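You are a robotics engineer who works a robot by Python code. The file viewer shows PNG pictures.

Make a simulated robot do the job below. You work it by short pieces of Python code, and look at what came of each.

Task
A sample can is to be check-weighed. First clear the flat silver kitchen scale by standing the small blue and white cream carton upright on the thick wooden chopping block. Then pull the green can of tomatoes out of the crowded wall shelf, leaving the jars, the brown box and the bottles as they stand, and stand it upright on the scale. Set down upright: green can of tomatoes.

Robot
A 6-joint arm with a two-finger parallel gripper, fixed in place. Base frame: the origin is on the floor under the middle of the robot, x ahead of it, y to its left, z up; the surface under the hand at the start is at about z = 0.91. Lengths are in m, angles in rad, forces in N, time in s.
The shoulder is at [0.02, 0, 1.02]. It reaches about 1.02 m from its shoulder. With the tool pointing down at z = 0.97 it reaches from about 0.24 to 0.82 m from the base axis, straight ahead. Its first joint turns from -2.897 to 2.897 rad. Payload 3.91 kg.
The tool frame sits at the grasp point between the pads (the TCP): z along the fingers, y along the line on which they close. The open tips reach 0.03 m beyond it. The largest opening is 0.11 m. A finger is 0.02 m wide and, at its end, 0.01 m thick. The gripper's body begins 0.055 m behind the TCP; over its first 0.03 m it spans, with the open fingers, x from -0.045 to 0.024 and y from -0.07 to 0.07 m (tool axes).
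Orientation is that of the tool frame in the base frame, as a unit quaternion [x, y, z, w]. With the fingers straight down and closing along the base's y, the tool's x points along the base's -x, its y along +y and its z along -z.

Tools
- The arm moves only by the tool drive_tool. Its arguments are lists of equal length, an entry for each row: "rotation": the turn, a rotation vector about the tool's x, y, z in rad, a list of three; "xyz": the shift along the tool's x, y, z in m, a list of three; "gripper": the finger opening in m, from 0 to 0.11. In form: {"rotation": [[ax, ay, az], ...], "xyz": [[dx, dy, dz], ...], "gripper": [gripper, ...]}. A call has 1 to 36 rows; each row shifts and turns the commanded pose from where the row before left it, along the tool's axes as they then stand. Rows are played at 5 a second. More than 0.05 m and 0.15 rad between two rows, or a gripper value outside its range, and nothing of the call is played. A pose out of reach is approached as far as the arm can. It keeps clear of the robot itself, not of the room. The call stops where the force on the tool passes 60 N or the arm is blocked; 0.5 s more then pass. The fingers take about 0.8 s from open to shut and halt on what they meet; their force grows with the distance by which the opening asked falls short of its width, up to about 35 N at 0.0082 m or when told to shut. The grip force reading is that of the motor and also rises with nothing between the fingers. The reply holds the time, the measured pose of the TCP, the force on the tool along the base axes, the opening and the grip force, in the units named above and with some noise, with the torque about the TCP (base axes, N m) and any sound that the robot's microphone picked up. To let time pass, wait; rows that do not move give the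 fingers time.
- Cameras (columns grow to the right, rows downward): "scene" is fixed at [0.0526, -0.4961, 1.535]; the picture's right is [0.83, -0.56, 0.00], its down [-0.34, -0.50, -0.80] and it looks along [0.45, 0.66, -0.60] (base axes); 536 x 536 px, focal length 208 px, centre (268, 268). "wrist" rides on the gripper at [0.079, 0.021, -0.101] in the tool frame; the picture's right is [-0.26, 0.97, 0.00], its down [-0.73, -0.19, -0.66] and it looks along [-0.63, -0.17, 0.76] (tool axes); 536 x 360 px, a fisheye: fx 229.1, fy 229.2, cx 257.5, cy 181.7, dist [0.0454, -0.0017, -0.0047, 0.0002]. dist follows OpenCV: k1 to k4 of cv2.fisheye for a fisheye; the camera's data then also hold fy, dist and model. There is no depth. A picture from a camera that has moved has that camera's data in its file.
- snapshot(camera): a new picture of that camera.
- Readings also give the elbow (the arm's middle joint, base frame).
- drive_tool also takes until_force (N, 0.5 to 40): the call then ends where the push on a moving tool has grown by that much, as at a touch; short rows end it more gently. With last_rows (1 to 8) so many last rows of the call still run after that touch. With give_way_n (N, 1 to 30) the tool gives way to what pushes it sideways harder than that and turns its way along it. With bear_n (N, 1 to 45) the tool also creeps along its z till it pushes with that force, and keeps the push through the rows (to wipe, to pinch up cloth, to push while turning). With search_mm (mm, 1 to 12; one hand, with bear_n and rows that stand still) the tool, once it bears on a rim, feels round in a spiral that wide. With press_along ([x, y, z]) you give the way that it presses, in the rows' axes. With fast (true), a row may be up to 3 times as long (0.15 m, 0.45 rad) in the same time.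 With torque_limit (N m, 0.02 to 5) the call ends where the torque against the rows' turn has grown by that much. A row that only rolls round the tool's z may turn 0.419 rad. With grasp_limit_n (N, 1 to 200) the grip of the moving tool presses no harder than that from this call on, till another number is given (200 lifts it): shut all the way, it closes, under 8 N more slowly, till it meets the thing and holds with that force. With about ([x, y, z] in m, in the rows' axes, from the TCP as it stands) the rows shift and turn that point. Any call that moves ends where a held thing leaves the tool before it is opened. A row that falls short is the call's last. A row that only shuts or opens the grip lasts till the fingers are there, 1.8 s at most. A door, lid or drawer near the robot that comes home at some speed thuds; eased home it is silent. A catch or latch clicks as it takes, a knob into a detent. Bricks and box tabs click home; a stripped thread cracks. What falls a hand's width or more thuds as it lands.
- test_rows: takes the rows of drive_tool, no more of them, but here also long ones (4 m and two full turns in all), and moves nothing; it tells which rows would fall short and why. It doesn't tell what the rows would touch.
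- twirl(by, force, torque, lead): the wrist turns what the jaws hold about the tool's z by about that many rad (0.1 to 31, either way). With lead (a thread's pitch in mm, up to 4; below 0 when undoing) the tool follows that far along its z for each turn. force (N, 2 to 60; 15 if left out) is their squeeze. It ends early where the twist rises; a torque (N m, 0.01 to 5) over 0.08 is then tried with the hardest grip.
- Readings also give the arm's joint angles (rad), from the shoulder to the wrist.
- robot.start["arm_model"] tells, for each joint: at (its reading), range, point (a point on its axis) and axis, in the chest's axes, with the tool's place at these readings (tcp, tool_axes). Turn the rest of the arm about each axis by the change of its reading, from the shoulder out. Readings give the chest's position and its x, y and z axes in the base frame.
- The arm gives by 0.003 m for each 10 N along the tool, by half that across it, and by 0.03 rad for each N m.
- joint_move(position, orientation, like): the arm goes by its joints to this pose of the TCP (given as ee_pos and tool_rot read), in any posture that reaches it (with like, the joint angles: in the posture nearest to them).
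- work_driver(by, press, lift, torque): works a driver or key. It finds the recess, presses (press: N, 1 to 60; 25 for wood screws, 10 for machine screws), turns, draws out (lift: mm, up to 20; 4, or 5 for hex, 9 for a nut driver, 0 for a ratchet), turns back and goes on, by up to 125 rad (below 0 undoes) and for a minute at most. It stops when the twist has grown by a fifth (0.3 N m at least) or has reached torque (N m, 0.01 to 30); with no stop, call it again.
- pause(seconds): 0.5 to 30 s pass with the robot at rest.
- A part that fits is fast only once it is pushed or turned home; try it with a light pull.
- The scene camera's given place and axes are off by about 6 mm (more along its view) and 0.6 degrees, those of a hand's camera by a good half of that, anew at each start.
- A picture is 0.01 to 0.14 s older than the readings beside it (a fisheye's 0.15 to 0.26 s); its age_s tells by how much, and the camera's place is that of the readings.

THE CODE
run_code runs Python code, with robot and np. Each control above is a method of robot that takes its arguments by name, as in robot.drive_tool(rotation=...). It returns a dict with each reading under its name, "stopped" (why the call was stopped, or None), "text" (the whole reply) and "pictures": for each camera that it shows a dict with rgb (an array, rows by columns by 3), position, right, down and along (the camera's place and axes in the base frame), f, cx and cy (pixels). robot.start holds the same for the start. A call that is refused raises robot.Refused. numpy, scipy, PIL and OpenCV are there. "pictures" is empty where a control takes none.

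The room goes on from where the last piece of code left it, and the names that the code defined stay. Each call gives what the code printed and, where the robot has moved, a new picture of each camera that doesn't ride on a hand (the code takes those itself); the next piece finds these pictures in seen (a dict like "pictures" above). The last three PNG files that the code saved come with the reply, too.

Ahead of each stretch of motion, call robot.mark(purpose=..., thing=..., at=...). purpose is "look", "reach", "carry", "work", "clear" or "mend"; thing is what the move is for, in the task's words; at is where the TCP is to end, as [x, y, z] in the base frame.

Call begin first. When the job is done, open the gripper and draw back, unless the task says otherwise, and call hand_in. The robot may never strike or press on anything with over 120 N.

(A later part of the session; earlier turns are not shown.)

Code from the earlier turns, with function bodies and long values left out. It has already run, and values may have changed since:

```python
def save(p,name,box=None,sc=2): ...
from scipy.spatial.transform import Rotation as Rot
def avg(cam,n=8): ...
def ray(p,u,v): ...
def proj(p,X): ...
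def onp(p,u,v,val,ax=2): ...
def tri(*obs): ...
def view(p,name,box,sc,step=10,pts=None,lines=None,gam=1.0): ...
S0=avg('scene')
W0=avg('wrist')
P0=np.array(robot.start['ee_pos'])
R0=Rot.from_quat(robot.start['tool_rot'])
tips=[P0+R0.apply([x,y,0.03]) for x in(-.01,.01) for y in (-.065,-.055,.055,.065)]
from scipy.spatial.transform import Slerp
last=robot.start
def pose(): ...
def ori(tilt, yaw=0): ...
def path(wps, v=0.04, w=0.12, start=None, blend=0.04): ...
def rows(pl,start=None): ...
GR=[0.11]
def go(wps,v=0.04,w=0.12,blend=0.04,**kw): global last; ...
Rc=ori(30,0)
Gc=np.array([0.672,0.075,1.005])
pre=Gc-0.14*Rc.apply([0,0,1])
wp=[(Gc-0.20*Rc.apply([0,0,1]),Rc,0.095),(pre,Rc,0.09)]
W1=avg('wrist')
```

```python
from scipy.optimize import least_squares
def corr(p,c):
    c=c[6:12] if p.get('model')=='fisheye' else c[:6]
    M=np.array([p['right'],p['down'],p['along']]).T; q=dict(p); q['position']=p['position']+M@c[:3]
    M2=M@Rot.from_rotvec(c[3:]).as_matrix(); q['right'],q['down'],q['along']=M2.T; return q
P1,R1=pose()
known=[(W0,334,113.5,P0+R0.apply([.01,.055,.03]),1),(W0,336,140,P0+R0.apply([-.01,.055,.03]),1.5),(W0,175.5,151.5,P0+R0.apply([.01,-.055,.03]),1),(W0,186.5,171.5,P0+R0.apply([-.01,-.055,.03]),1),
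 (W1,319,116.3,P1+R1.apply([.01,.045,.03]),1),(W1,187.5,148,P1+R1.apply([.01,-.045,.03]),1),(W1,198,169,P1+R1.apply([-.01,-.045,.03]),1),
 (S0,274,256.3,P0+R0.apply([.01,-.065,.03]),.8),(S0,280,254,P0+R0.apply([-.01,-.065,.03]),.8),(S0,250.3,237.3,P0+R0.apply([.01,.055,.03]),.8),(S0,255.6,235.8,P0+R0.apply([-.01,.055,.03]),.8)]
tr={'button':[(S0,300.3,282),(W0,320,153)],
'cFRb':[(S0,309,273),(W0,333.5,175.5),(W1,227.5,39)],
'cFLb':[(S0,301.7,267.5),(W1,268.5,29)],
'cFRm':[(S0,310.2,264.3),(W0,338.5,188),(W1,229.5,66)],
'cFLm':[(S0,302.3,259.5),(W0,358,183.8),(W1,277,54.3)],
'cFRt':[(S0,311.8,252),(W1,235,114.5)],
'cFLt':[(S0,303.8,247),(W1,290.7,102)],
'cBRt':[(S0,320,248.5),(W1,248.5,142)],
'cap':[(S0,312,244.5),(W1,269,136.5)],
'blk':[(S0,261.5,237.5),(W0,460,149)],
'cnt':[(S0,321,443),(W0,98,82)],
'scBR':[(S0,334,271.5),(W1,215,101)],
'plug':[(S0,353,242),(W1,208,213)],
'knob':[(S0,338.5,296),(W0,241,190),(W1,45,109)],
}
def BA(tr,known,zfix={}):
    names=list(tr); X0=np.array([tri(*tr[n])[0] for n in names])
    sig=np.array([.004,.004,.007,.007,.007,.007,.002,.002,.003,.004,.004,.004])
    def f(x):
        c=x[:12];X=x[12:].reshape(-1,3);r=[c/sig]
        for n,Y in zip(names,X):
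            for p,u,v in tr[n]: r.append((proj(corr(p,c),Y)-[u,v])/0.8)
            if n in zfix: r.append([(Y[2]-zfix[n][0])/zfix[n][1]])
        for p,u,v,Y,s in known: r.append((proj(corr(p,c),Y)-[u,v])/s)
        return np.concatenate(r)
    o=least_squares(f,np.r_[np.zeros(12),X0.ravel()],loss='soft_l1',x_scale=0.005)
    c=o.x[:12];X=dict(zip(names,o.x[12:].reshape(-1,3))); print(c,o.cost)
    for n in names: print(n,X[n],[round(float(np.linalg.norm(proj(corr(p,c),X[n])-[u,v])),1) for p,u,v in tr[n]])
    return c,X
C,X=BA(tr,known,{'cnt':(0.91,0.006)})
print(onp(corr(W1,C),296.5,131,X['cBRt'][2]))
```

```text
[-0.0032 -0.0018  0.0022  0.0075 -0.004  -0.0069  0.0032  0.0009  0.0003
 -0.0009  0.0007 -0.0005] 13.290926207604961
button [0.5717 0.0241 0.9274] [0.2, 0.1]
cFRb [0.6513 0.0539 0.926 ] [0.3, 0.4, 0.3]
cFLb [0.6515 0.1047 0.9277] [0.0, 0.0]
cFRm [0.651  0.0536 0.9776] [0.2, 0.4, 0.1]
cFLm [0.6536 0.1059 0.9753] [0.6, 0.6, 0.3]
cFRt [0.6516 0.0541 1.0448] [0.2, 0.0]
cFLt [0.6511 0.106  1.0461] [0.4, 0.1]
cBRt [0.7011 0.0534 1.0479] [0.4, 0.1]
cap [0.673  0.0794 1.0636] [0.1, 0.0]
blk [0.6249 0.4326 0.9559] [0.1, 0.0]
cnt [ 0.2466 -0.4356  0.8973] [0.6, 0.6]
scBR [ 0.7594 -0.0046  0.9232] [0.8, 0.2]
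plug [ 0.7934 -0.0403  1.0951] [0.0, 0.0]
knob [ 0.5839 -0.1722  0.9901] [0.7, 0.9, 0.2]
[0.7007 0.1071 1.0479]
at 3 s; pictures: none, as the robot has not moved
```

```python
Gc=np.array([0.674,0.080,1.022])
robot.mark(purpose='reach',thing='small blue and white cream carton',at=Gc.tolist())
go([(Gc-0.07*Rc.apply([0,0,1]),Rc,0.09),(Gc,Rc,0.085)],v=0.028)
def grip(g,n=1,**kw):
    global last
    last=robot.drive_tool(rotation=[[0,0,0]]*n,xyz=[[0,0,0]]*n,gripper=[g]*n,**kw); GR[0]=g; print(last['stopped'],last['text'])
grip(0.0,grasp_limit_n=18)
W2=avg('wrist');S2=avg('scene'); L2=last
view(W2,'a.png',(0,0,536,360),2,step=20)
view(S2,'b.png',(170,170,350,300),7)
```

```text
7 rows None
time_s: 4.8
ee_pos: [0.6742, 0.0812, 1.0221]
tool_rot: [0.001, 0.966, -0.002, 0.259]
contact_force: [-0.2, 0.3, 0.6]
moment: [0.0, -0.01, -0.02]
width: 0.086
grip_force: 0.0
joint angles: [-0.148, 0.574, 0.0, 1.414, -0.133, 0.637, 0.232]
elbow: [0.2221, 0.0314, 1.3885]
joints allow a turn about the tool's z of: [2.793, -3.142]
chest position: [0.0009, -0.0004, 1.0204]
chest axes: [[1.0, 0.0, 0.0], [0.0, 1.0, -0.0001], [0.0, 0.0001, 1.0]]
None time_s: 6.5
ee_pos: [0.6736, 0.0812, 1.0221]
tool_rot: [0.0, 0.967, 0.0, 0.257]
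contact_force: [-0.1, 0.2, 0.3]
mean force: [0.21, -0.19, -0.06]
moment: [-0.04, -0.07, 0.0]
width: 0.0547
grip_force: 13.3
joint angles: [-0.145, 0.576, 0.0, 1.41, -0.122, 0.644, 0.223]
elbow: [0.2227, 0.0301, 1.3881]
joints allow a turn about the tool's z of: [2.793, -3.142]
chest position: [0.0008, -0.0004, 1.0204]
chest axes: [[1.0, 0.0, 0.0], [0.0, 1.0, 0.0], [0.0, 0.0, 1.0]]
at 7 s; pictures: scene, a.png, b.png
```

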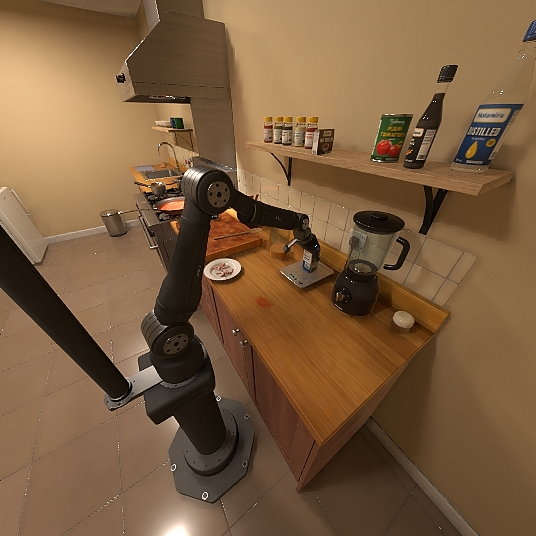

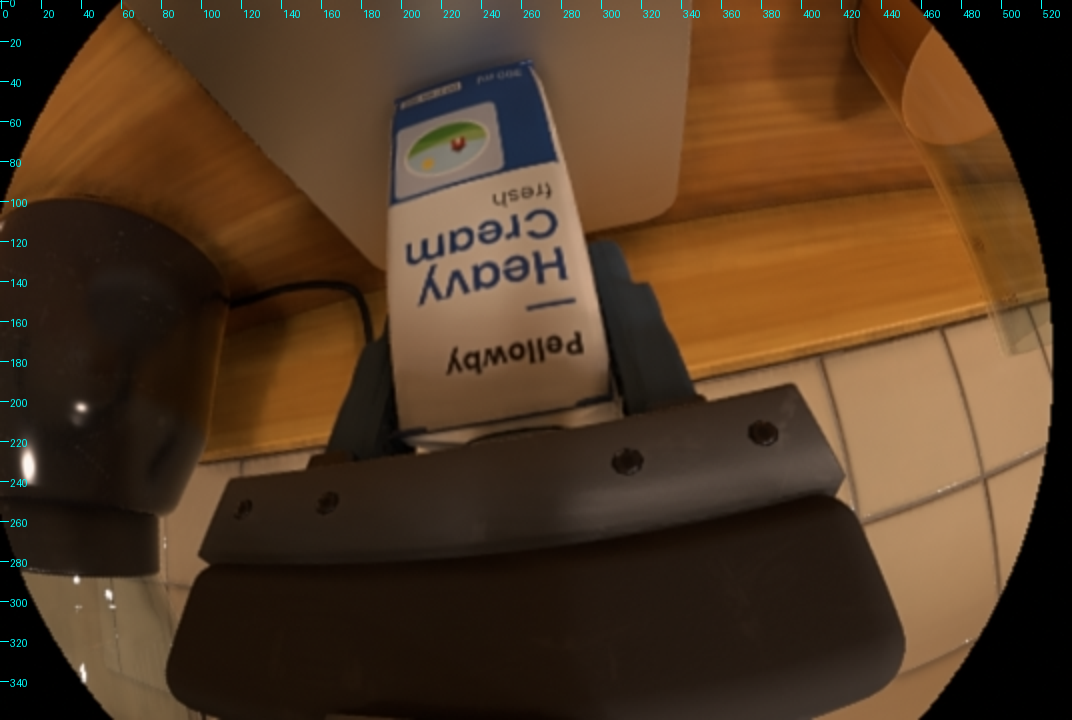

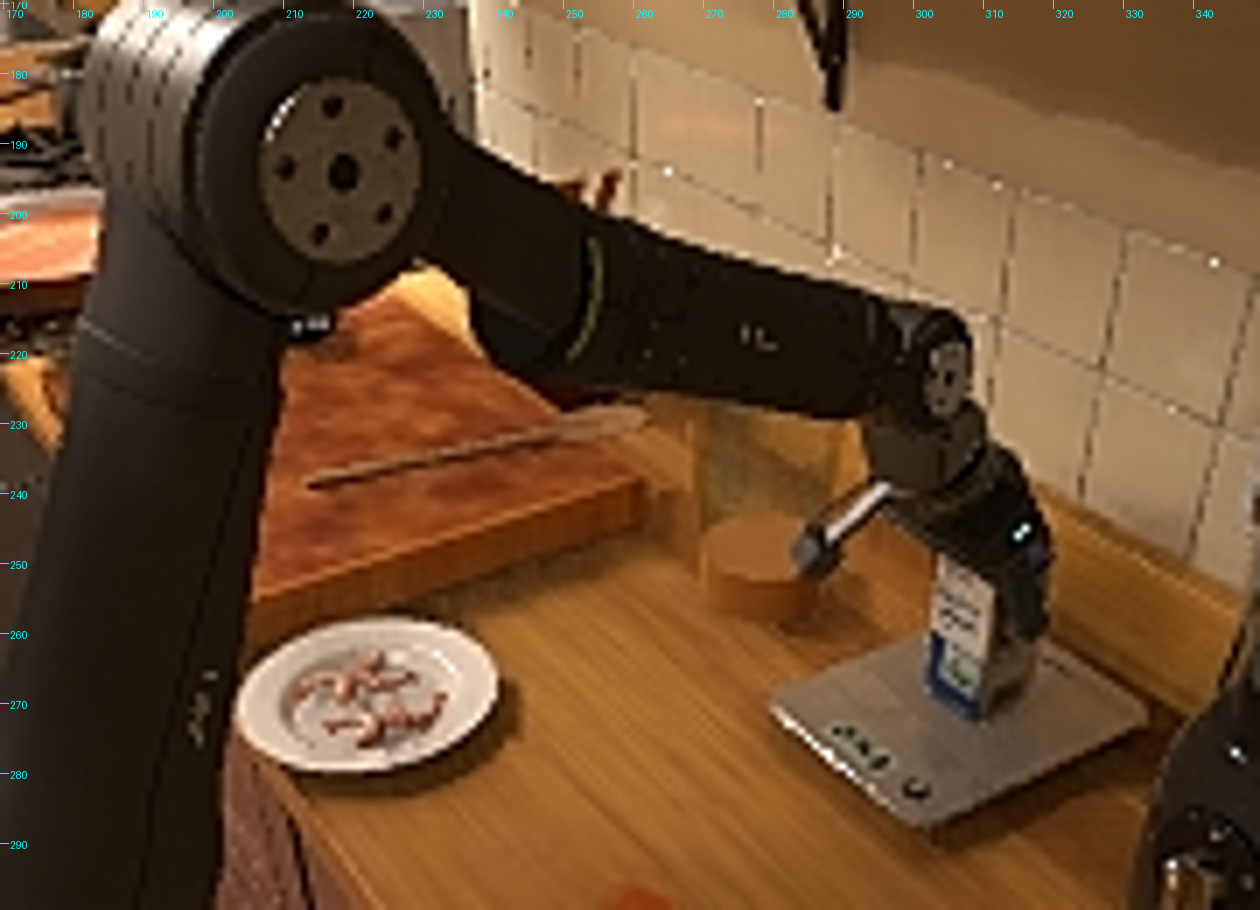

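```python
Sc=corr(S0,C); z=0.957
print('block',[onp(Sc,*q,z) for q in [(200.5,257),(261.5,237.5),(225,211.5),(175,223)]])
print('spoon',[onp(Sc,*q,z+.005) for q in [(213.5,239),(262,229.5)]],'ladle',[onp(Sc,*q,z+.005) for q in [(185,229),(212,219)]])
Rb=ori(30,45); Tb=np.array([0.41,0.675,1.052])
wp=[([0.67,0.081,1.09],Rc,0),([0.50,0.19,1.15],ori(30,15),0),([0.43,0.47,1.15],ori(30,37),0),([0.41,0.675,1.135],Rb,0),([0.41,0.675,1.095],Rb,0)]
t=robot.test_rows(**rows(path(wp,blend=0.08)))['text'];print(t)
if 'every row' in t:
    robot.mark(purpose='carry',thing='small blue and white cream carton',at=Tb.tolist())
    go(wp,blend=0.08)
    W3=avg('wrist');S3=avg('scene'); L3=last
    view(W3,'a.png',(0,0,536,360),2,step=20)
    view(S3,'b.png',(170,170,350,300),7)
```

```text
block [array([0.2569, 0.4247, 0.957 ]), array([0.6232, 0.4306, 0.957 ]), array([0.6138, 0.9206, 0.957 ]), array([0.2543, 0.9144, 0.957 ])]
spoon [array([0.3799, 0.558 , 0.962 ]), array([0.6765, 0.509 , 0.962 ])] ladle [array([0.2815, 0.777 , 0.962 ]), array([0.4786, 0.8313, 0.962 ])]
every row is in reach
23 rows None
time_s: 11.6
ee_pos: [0.4085, 0.675, 1.0938]
tool_rot: [-0.37, 0.891, 0.099, 0.241]
contact_force: [-0.1, -0.6, -3.3]
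moment: [-0.02, 0.02, 0.02]
width: 0.0547
grip_force: 16.7
joint angles: [-1.089, 0.805, 0.0, 0.845, -0.182, 0.993, 0.36]
elbow: [0.1528, 0.2487, 1.3337]
joints allow a turn about the tool's z of: [2.618, -3.316]
chest position: [0.0009, -0.0003, 1.0204]
chest axes: [[1.0, 0.0, -0.0001], [0.0, 1.0, -0.0001], [0.0001, 0.0001, 1.0]]
at 12 s; pictures: scene, a.png, b.png
```

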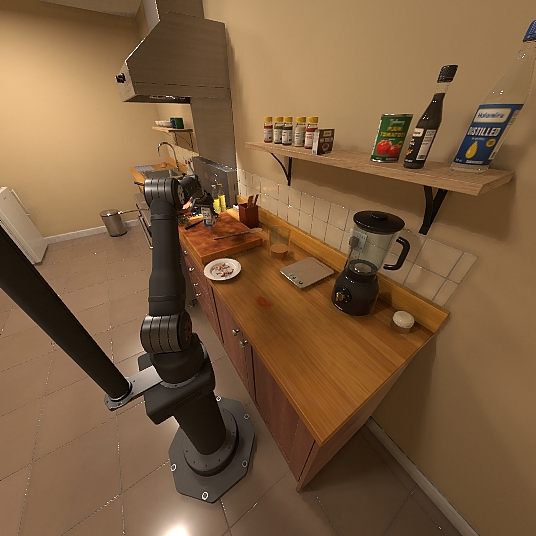

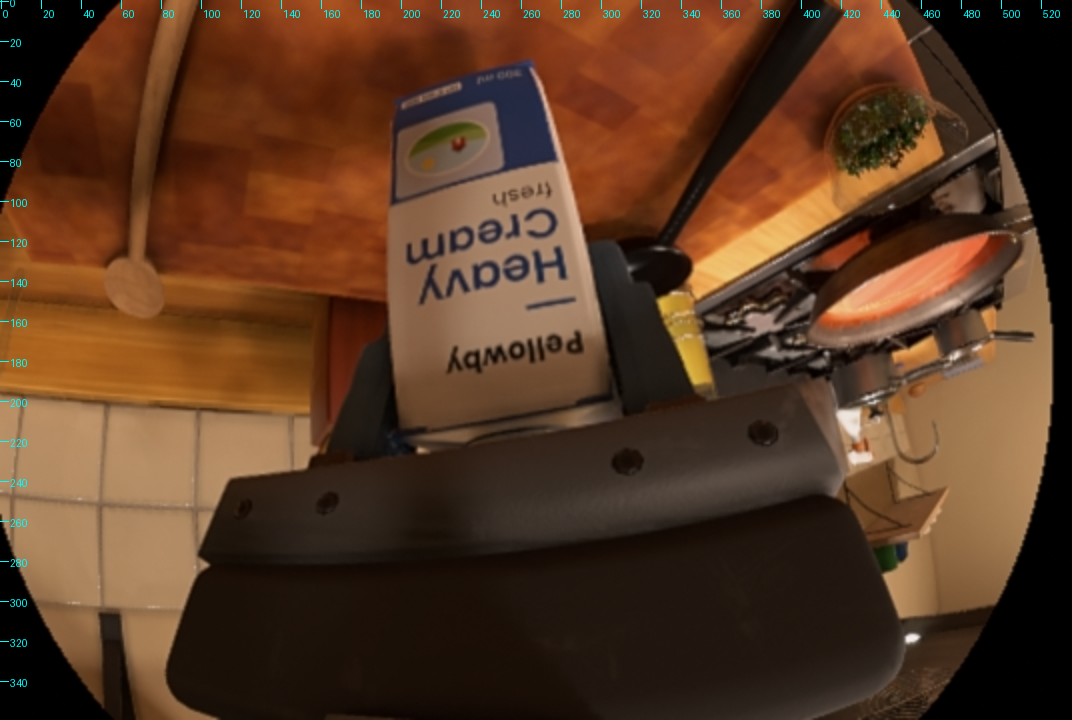

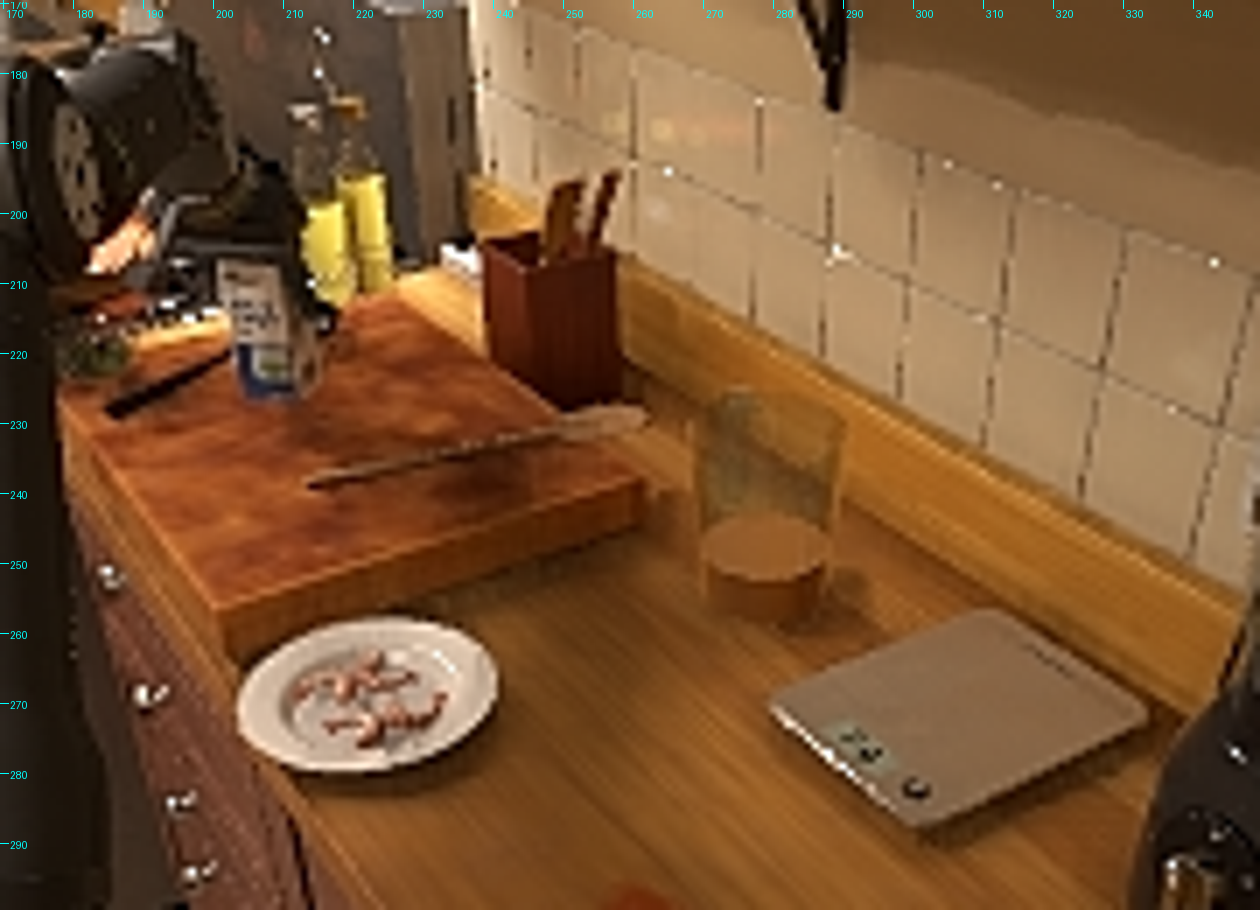

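```python
W3c=corr(W3,C)
print(tri((corr(S3,C),255.5,229.7),(W3c,66,142),(corr(W0,C),482,150)))
print([onp(W3c,*q,0.965) for q in [(85,5),(70,100),(400,10),(340,105)]])
def lower(dz,R,step=0.004,f=4,xy=None):
    global last
    p,Q=pose(); n=int(round(dz/step)); sl=Slerp([0,1],Rot.concatenate([Q,R]))
    dxy=np.zeros(3) if xy is None else np.r_[np.array(xy)-p[:2],0]
    pl=[(p+dxy*min(1,i/3)+[0,0,-step*i],sl(min(1,i/3)),GR[0]) for i in range(1,n+1)]
    last=robot.drive_tool(**rows(pl),until_force=f); print(last['stopped'],last['text'])
robot.mark(purpose='carry',thing='small blue and white cream carton',at=Tb.tolist())
lower(0.06,Rb)
W4=avg('wrist',4);S4=avg('scene',4)
view(W4,'a.png',(0,0,536,360),2,step=20)
view(S4,'b.png',(170,170,280,270),9)
```

```text
(array([0.6305, 0.5116, 0.972 ]), [0.001, 0.0018, 0.0019])
[array([0.4152, 0.5475, 0.965 ]), array([0.5386, 0.5286, 0.965 ]), array([0.2993, 0.783 , 0.965 ]), array([0.4347, 0.8468, 0.965 ])]
stopped in row 10: the force on the tool changed by as much as was asked; the commanded pose now lies on the row's line, as far along as the tool got time_s: 14.2
ee_pos: [0.4084, 0.6743, 1.0596]
tool_rot: [-0.372, 0.892, 0.097, 0.238]
contact_force: [0.2, -0.1, -2.9]
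moment: [0.0, 0.02, 0.03]
width: 0.0547
grip_force: 17.2
joint angles: [-1.087, 0.829, 0.0, 0.887, -0.187, 0.935, 0.372]
elbow: [0.1544, 0.2558, 1.3266]
joints allow a turn about the tool's z of: [2.618, -3.316]
chest position: [0.0008, -0.0003, 1.0204]
chest axes: [[1.0, 0.0, 0.0], [0.0, 1.0, -0.0001], [0.0, 0.0001, 1.0]]
stopped in row 10: the force on the tool changed by as much as was asked; the commanded pose now lies on the row's line, as far along as the tool got
at 14 s; pictures: scene, a.png, b.png
```

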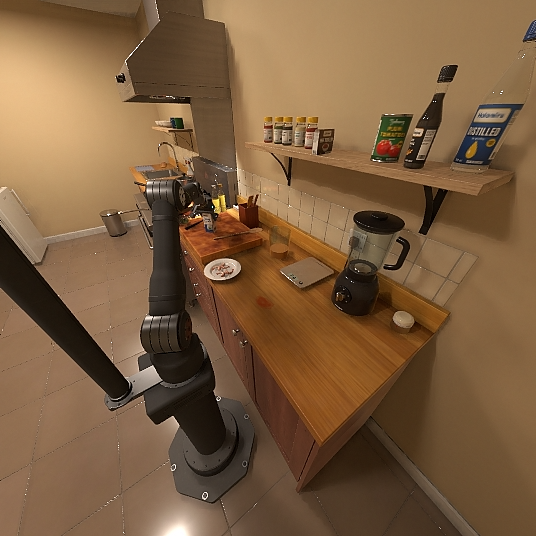

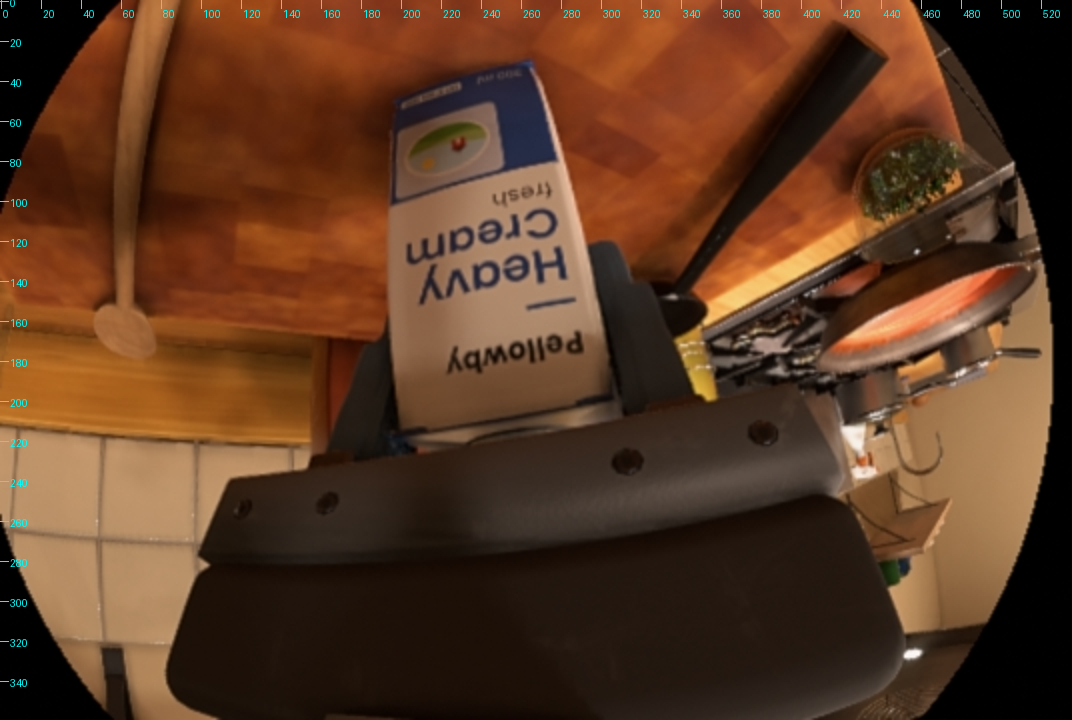

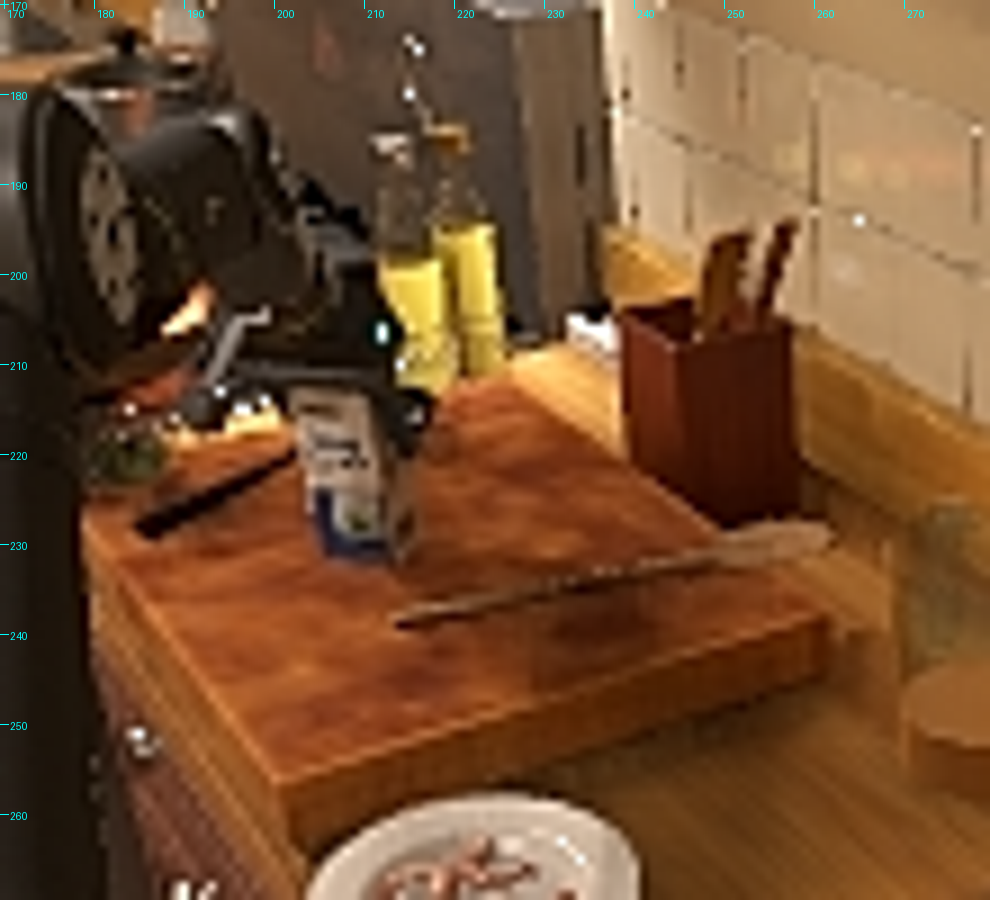

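```python
am=robot.start['arm_model']; CH=np.array([0,0,1.02])
def fk(q,full=False):
    R=Rot.identity(); t=np.zeros(3); pts=[]
    for i in range(7):
        a=np.array(am['axis'][i]);p=np.array(am['point'][i]); pts.append(R.apply(p)+t+CH)
        Ri=Rot.from_rotvec(a*(q[i]-am['at'][i])); t=t+R.apply(p-Ri.apply(p)); R=R*Ri
    P=R.apply(am['tcp'])+t+CH; Q=R*Rot.from_matrix(np.array(am['tool_axes']).T)
    return (P,Q,pts) if full else (P,Q)
def ik(P,Q,q0):
    f=lambda q:np.r_[fk(q)[0]-P,0.3*(Q.inv()*fk(q)[1]).as_rotvec(),1e-4*(q-q0)]
    o=least_squares(f,np.array(q0,float)); return o.x,round(float(np.linalg.norm(o.fun[:6])),4)
print('wall',tri((Sc,288.5,185),(corr(W0,C),490,263),(W3c,54,306)))
xw=0.82
c=onp(Sc,514.5,171.5,xw,0); zs=c[2]
print('back corner',c,'front',onp(Sc,482,184,zs),onp(Sc,310,153.8,zs), onp(Sc,380,166,zs))
a,b=onp(Sc,369.5,159.3,zs),onp(Sc,397.5,160.3,zs);print('can',a,b,(a+b)/2,onp(Sc,385,162.2,zs))
print('bottle',onp(Sc,402.5,165.5,zs),onp(Sc,423,166.5,zs),onp(Sc,414,168.3,zs))
print('scale',[onp(Sc,*q,0.927) for q in [(279,269.5),(300.5,288),(334.5,271.5),(310.5,255.8)]])
for tilt in (45,50,55,60,65,70):
    for P in ([0.69,-0.13,1.50],[0.665,0.075,1.0]):
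        yaw=np.degrees(np.arctan2(P[1],P[0]-.02))
        print(tilt,P,*ik(np.array(P),ori(tilt,yaw),np.array([0,.4,0,1.2,0,.6,0])))
```

```text
wall (array([0.8216, 0.4564, 1.2187]), [0.0019, 0.0019, 0.0002])
back corner [ 0.82   -0.3746  1.43  ] front [ 0.6196 -0.3737  1.43  ] [0.6038 0.0834 1.43  ] [ 0.6135 -0.1656  1.43  ]
can [ 0.6785 -0.0898  1.43  ] [ 0.7324 -0.1439  1.43  ] [ 0.7054 -0.1168  1.43  ] [ 0.6739 -0.1417  1.43  ]
bottle [ 0.6689 -0.1934  1.43  ] [ 0.7003 -0.2289  1.43  ] [ 0.6581 -0.2279  1.43  ]
scale [array([0.549, 0.154, 0.927]), array([ 0.5477, -0.0064,  0.927 ]), array([ 0.7626, -0.0065,  0.927 ]), array([0.7619, 0.16  , 0.927 ])]
45 [0.69, -0.13, 1.5] [ 0.1917  0.7815 -0.     -0.1462  0.      1.7176 -0.0001] 0.0017
45 [0.665, 0.075, 1.0] [-0.1157  0.542  -0.      1.6279  0.0003  0.1862 -0.0005] 0.0
50 [0.69, -0.13, 1.5] [ 0.1917  0.5895 -0.      0.2462  0.      1.4331 -0.0001] 0.0
50 [0.665, 0.075, 1.0] [-0.1157  0.54   -0.      1.6739  0.0014  0.0549 -0.0016] 0.0
55 [0.69, -0.13, 1.5] [ 0.1917  0.5022  0.      0.4279  0.      1.2514 -0.0001] 0.0
55 [0.665, 0.075, 1.0] [-0.1157  0.5438 -0.      1.7156 -0.0012 -0.0779  0.001 ] 0.0
60 [0.69, -0.13, 1.5] [ 0.1917  0.4392 -0.      0.5644  0.      1.0908 -0.0002] 0.0
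60 [0.665, 0.075, 1.0] [-0.1157  0.5535 -0.      1.7525 -0.0005 -0.2118  0.0003] 0.0
65 [0.69, -0.13, 1.5] [ 0.1917  0.3897 -0.      0.6774  0.0001  0.9398 -0.0002] 0.0
65 [0.665, 0.075, 1.0] [-0.1157  0.5692 -0.      1.7843 -0.0004 -0.3464  0.0002] 0.0
70 [0.69, -0.13, 1.5] [ 0.1917  0.3503  0.      0.7749  0.0001  0.7946 -0.0002] 0.0
70 [0.665, 0.075, 1.0] [-0.1157  0.5906  0.      1.8104 -0.0003 -0.4812  0.0001] 0.0
at 14 s; pictures: none, as the robot has not moved
```

```python
p,Q=pose()
back=p-0.10*Q.apply([0,0,1])
yawc=-9.5; Rk=ori(60,yawc); hd=np.array([np.cos(np.radians(yawc)),np.sin(np.radians(yawc)),0])
K=np.array([0.705,-0.117,1.51])
wp2=[([0.43,0.30,1.40],ori(48,25),0.095),(K-0.22*hd+[0,0.02,0.045],Rk,0.095),(K-0.135*hd+[0,0,0.03],Rk,0.095)]
print(robot.test_rows(**rows(path([(back,Q,0.085)]+wp2,blend=0.08)))['text'])
robot.mark(purpose='clear',thing='small blue and white cream carton',at=back.tolist())
p1=p+[0,0,-0.0008]; GR[0]=0.09
pl=[(p1,Q,0.09)]*3+path([(back,Q,0.09)],v=0.03,start=(p1,Q))
last=robot.drive_tool(**rows(pl)); print(last['stopped'],last['text'])
W5=avg('wrist',3)
view(W5,'c.png',(0,0,536,360),2,step=20)
if last['stopped'] is None and last['width']>0.08:
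    robot.mark(purpose='reach',thing='green can of tomatoes',at=K.tolist())
    go(wp2,blend=0.09,v=0.045)
    W6=avg('wrist');S6=avg('scene'); L6=last
    view(W6,'a.png',(0,0,536,360),2,step=20)
    view(S6,'b.png',(280,60,480,210),6)
```

```text
every row is in reach
None time_s: 16.9
ee_pos: [0.3735, 0.6387, 1.1463]
tool_rot: [-0.372, 0.892, 0.097, 0.238]
contact_force: [0.4, 0.4, 0.0]
moment: [0.03, -0.02, 0.03]
width: 0.0898
grip_force: 0.0
joint angles: [-1.112, 0.663, 0.0, 0.944, -0.187, 1.047, 0.375]
elbow: [0.1226, 0.212, 1.3701]
joints allow a turn about the tool's z of: [2.618, -3.316]
chest position: [0.0008, -0.0004, 1.0204]
chest axes: [[1.0, 0.0, 0.0], [0.0, 1.0, 0.0], [0.0, 0.0, 1.0]]
23 rows None
time_s: 21.9
ee_pos: [0.5696, -0.0973, 1.5377]
tool_rot: [0.073, 0.863, -0.039, 0.499]
contact_force: [-0.3, -0.6, -0.2]
moment: [-0.02, -0.01, 0.0]
width: 0.0957
grip_force: 0.0
joint angles: [0.182, 0.148, 0.0, 0.826, 0.021, 1.121, -0.014]
elbow: [0.0512, -0.0049, 1.4404]
joints allow a turn about the tool's z of: [2.967, -2.967]
chest position: [0.0008, -0.0004, 1.0204]
chest axes: [[1.0, 0.0, 0.0], [0.0, 1.0, 0.0], [0.0, 0.0, 1.0]]
at 22 s; pictures: scene, c.png, a.png, b.png
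```

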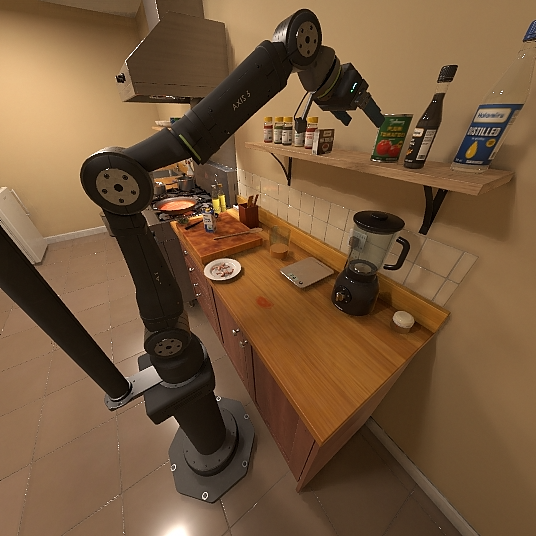

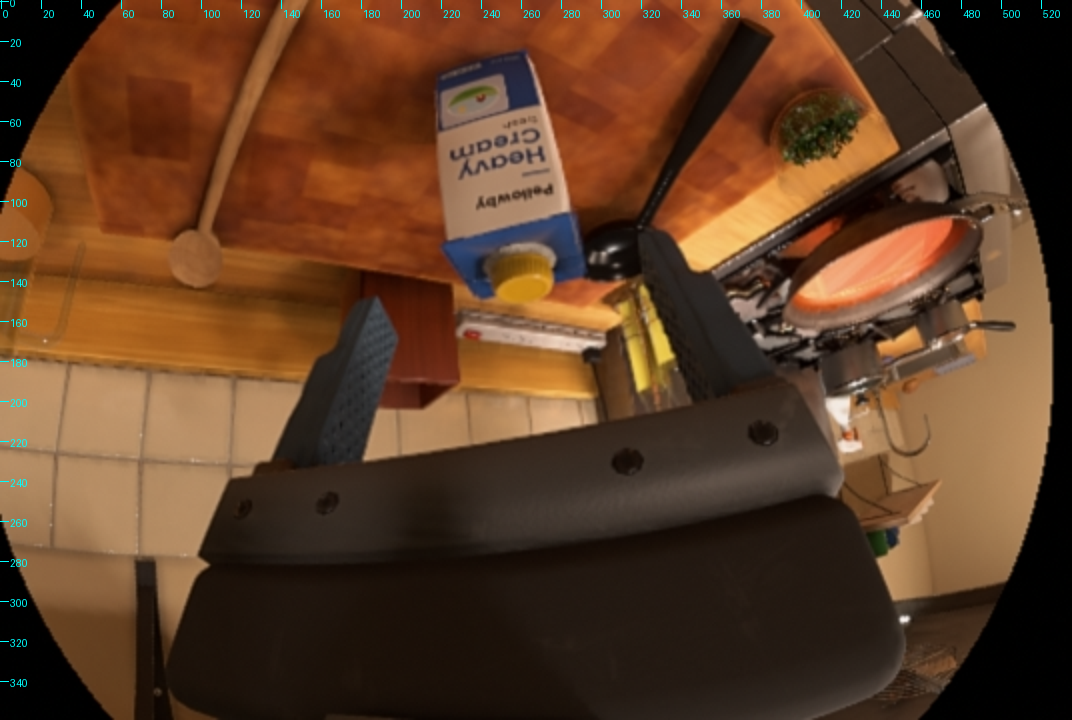

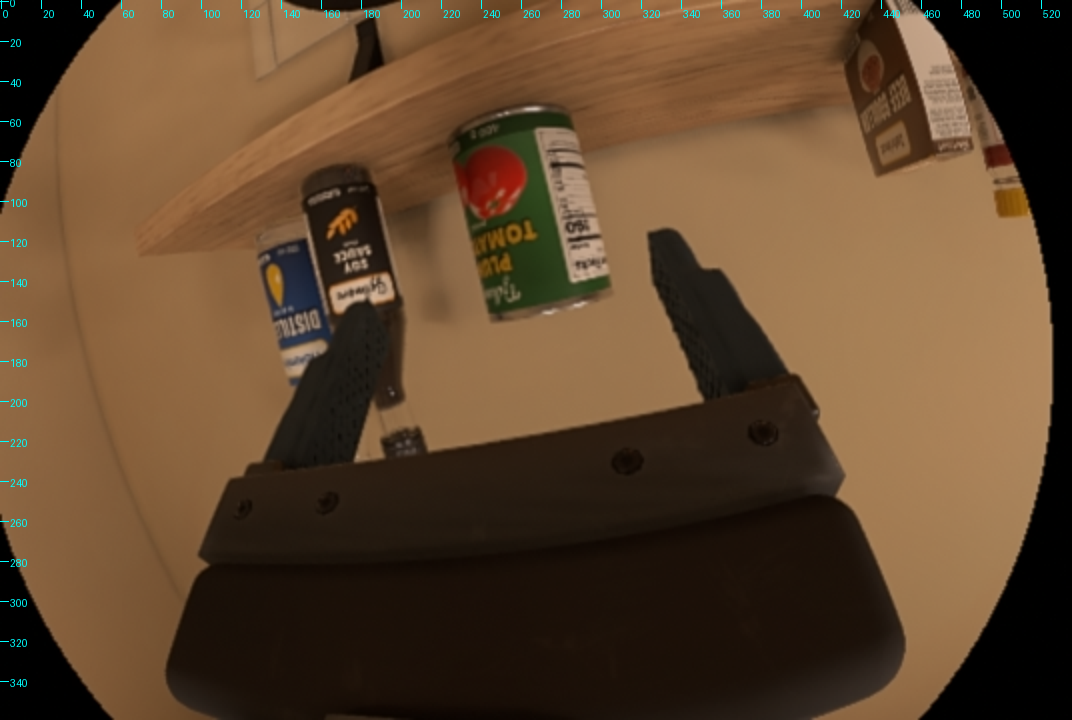

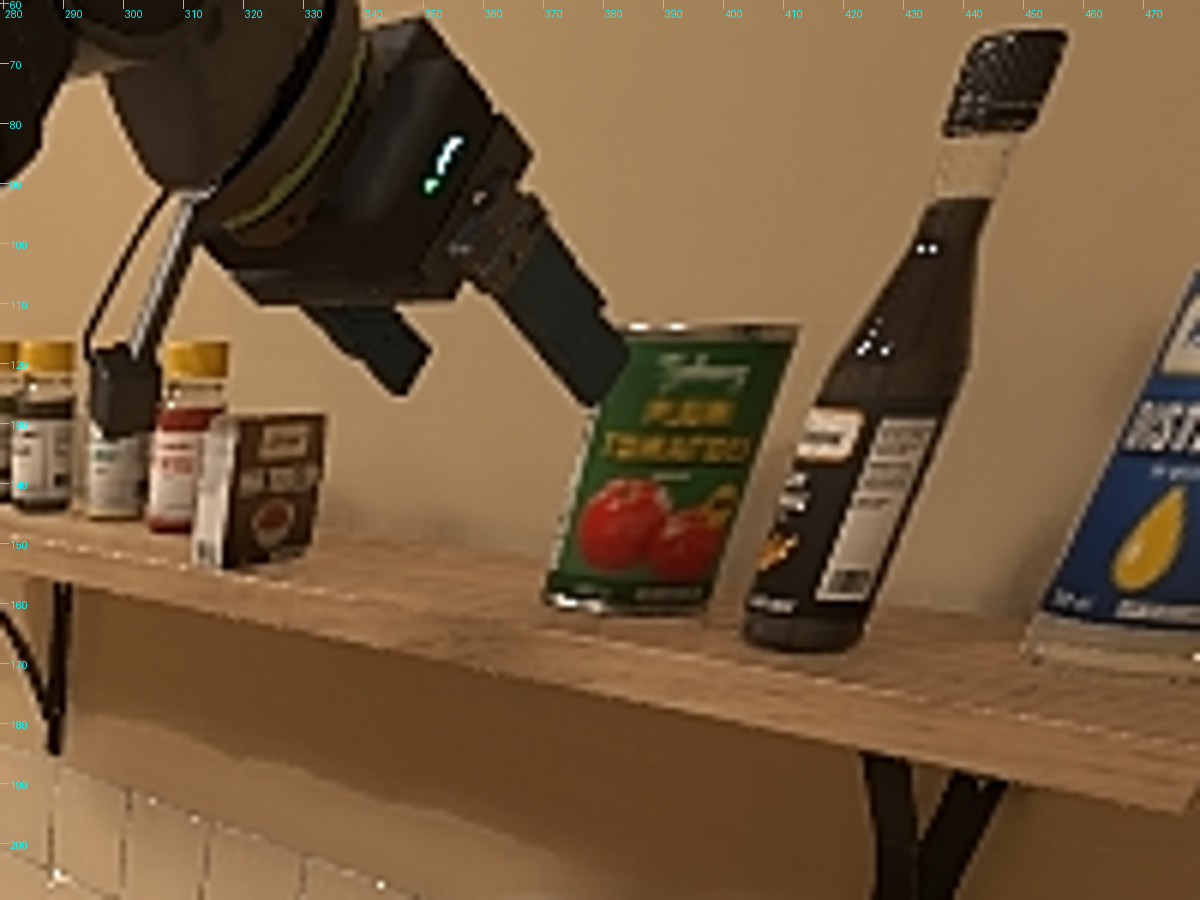

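```python
P6,R6=pose(); hw=last['width']/2
known2=known+[(S6,346.5,125.5,P6+R6.apply([.01,hw,.03]),.8),(S6,351.5,117.8,P6+R6.apply([-.01,hw,.03]),.8),(S6,378.7,127.3,P6+R6.apply([.01,-hw-.01,.03]),1),(S6,384.7,118,P6+R6.apply([-.01,-hw-.01,.03]),1)]
tr2=dict(tr); tr2['shelfBR']=[(S0,514.5,171.5),(W6,69,127.5)]; tr2['boxT']=[(S0,334,128.3),(W6,438,88)]; tr2['brk']=[(S0,288.5,185),(W0,490,263),(W3,54,306)]
tr2['cFRb']=tr['cFRb']+[(W2,197,48.5)];tr2['cFLb']=tr['cFLb']+[(W2,265,30)]
C2,X2=BA(tr2,known2,{'cnt':(0.91,0.006)})
Wc=corr(W6,C2);Sc=corr(S0,C2)
def cyl(obs,x0):
    def f(x):
        r=[]
        for p,u,v in obs:
            o,d=ray(p,u,v); d=d[:2]/np.linalg.norm(d[:2]); e=x[:2]-o[:2]; r.append(abs(d[0]*e[1]-d[1]*e[0])-x[2])
        return r
    o=least_squares(f,x0); return o.x,o.fun
can,res=cyl([(Sc,381.3,114),(Sc,369.7,159),(Sc,412.7,114),(Sc,397.5,160),(Wc,224.5,72),(Wc,243.5,158),(Wc,285,58),(Wc,305,144)],[.705,-.117,.038]);print(can,res)
bot,res=cyl([(Sc,402.7,164),(Sc,415,127),(Sc,423.5,165),(Sc,438.5,127),(Wc,151,92),(Wc,186,88),(Wc,199.5,145)],[.685,-.21,.024]);print(bot,res)
def circ(c,z,n=24): return [[c[0]+c[2]*np.cos(t),c[1]+c[2]*np.sin(t),z] for t in np.linspace(0,2*np.pi,n)]
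print(onp(Wc,253,53,can[0]-can[2],0),onp(Wc,275,155.5,can[0]-can[2],0))
view(Wc,'a.png',(130,20,340,190),6,lines=[circ(can,1.43),circ(can,1.54),circ(bot,1.43)])
view(Sc,'b.png',(350,90,460,190),9,lines=[circ(can,1.43),circ(can,1.54),circ(bot,1.43)])
```

```text
[-0.0016  0.001  -0.0002  0.0121 -0.0066 -0.004   0.0031  0.0007  0.0004
 -0.0035  0.002  -0.0015] 42.35181778761884
button [0.5713 0.0241 0.9295] [0.1, 0.1]
cFRb [0.6539 0.0545 0.9252] [0.2, 0.4, 1.3, 0.4]
cFLb [0.6527 0.1053 0.9291] [0.3, 1.2, 0.5]
cFRm [0.6504 0.0537 0.9792] [0.2, 0.3, 0.1]
cFLm [0.6522 0.1056 0.9778] [0.6, 0.5, 0.3]
cFRt [0.6512 0.0543 1.0456] [0.1, 0.0]
cFLt [0.6502 0.1059 1.0473] [0.2, 0.0]
cBRt [0.7009 0.0535 1.0486] [0.2, 0.1]
cap [0.6726 0.0794 1.0642] [0.1, 0.0]
blk [0.6162 0.4216 0.9665] [0.1, 0.0]
cnt [ 0.2469 -0.436   0.8962] [1.1, 1.2]
scBR [ 0.759  -0.0042  0.9248] [0.7, 0.2]
plug [ 0.794  -0.0403  1.0957] [0.0, 0.0]
knob [ 0.5846 -0.172   0.9907] [0.7, 0.8, 0.2]
shelfBR [ 0.6394 -0.4071  1.45  ] [2.6, 18.2]
boxT [0.702  0.0817 1.5009] [0.1, 0.0]
brk [0.8209 0.4571 1.2201] [0.5, 0.5, 0.3]
[ 0.7104 -0.1162  0.0367] [ 0.0002  0.0003  0.0003  0.0001 -0.001   0.0006  0.     -0.0005]
[ 0.6759 -0.2167  0.0221] [ 0.0002  0.0011  0.0007  0.0004 -0.0012 -0.0008 -0.0005]
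[ 0.6737 -0.1056  1.4316] [ 0.6737 -0.1081  1.5393]
at 22 s; pictures: a.png, b.png
```

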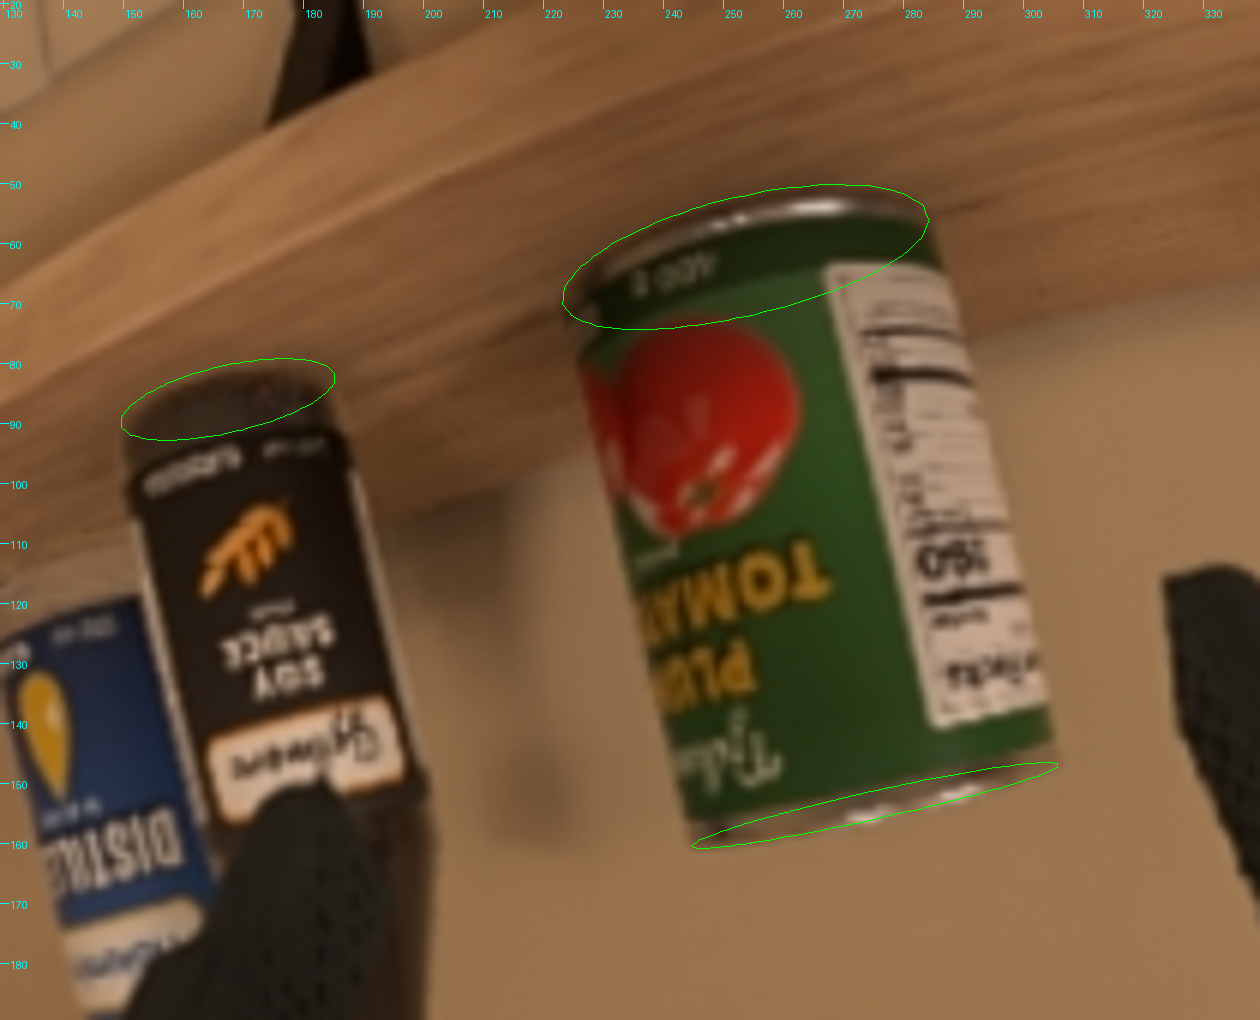

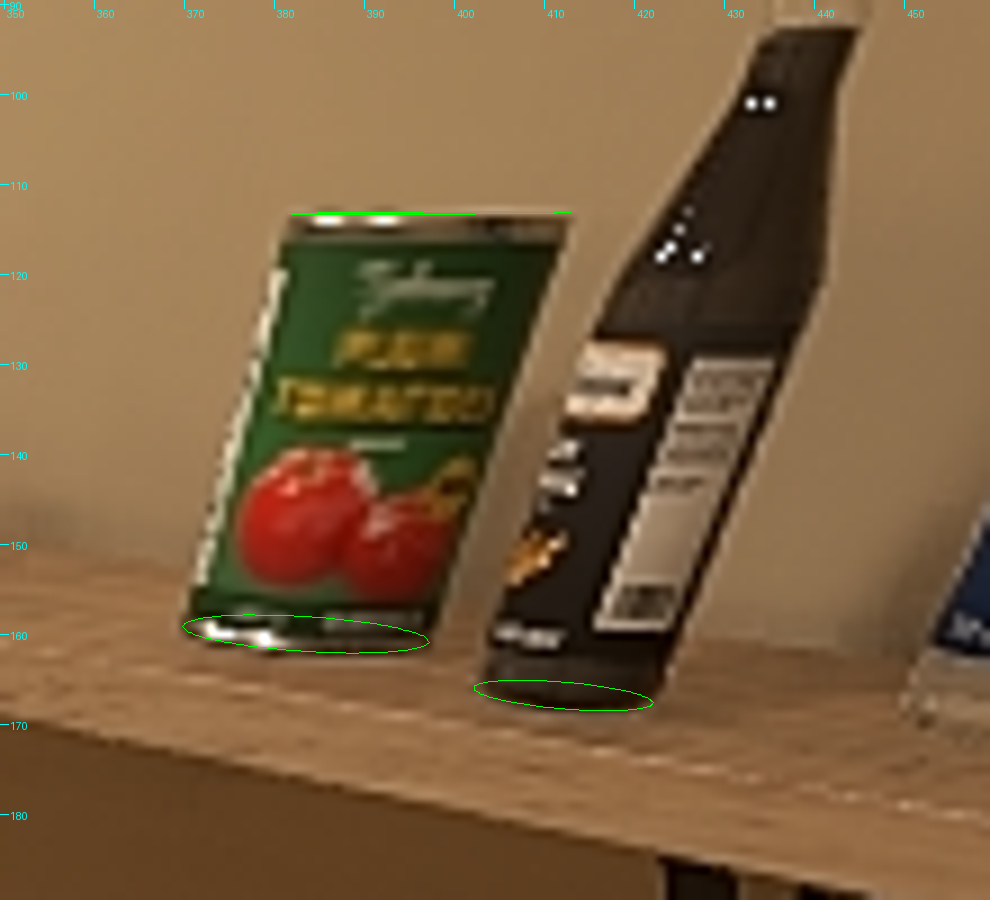

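```python
tr2.pop('shelfBR')
import io,contextlib
with contextlib.redirect_stdout(io.StringIO()): C2,X2=BA(tr2,known2,{'cnt':(0.91,0.006)})
Wc=corr(W6,C2);Sc=corr(S0,C2)
can,res=cyl([(Sc,381.3,114),(Sc,369.7,159),(Sc,412.7,114),(Sc,397.5,160),(Wc,224.5,72),(Wc,243.5,158),(Wc,285,58),(Wc,305,144)],[.705,-.117,.038]);print(C2,can)
assert np.linalg.norm(can[:2]-[.7104,-.1162])<0.006
yawc=-10.5; Rk=ori(60,yawc); hd=np.array([np.cos(np.radians(yawc)),np.sin(np.radians(yawc)),0])
K=np.array([can[0],can[1],1.507])-0.007*hd
wp=[(K-0.07*hd+[0,0,0.012],Rk,0.095),(K,Rk,0.095)]
t=robot.test_rows(**rows(path(wp,v=0.025)))['text'];print(t)
assert 'every row' in t
robot.mark(purpose='reach',thing='green can of tomatoes',at=K.tolist())
go(wp,v=0.025)
W7=avg('wrist',4);S7=avg('scene',4)
view(corr(W7,C2),'a.png',(0,0,536,360),2,step=20,lines=[circ(can,1.432)])
view(S7,'b.png',(300,50,500,200),6)
```

```text
[-0.0027 -0.0009 -0.0021  0.0082 -0.0043 -0.0054  0.0033  0.0008  0.0004
 -0.0019  0.0002  0.0002] [ 0.7105 -0.1162  0.0367]
every row is in reach
8 rows None
time_s: 23.7
ee_pos: [0.7023, -0.1159, 1.5055]
tool_rot: [0.079, 0.864, -0.048, 0.496]
contact_force: [1.1, -0.1, -0.1]
moment: [-0.02, 0.01, 0.04]
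width: 0.0957
grip_force: 0.0
joint angles: [0.161, 0.487, 0.0, 0.473, -0.023, 1.14, 0.019]
elbow: [0.1884, -0.0286, 1.4056]
joints allow a turn about the tool's z of: [2.967, -2.967]
chest position: [0.0008, -0.0004, 1.0204]
chest axes: [[1.0, 0.0, 0.0], [0.0, 1.0, 0.0], [0.0, 0.0, 1.0]]
at 24 s; pictures: scene, a.png, b.png
```

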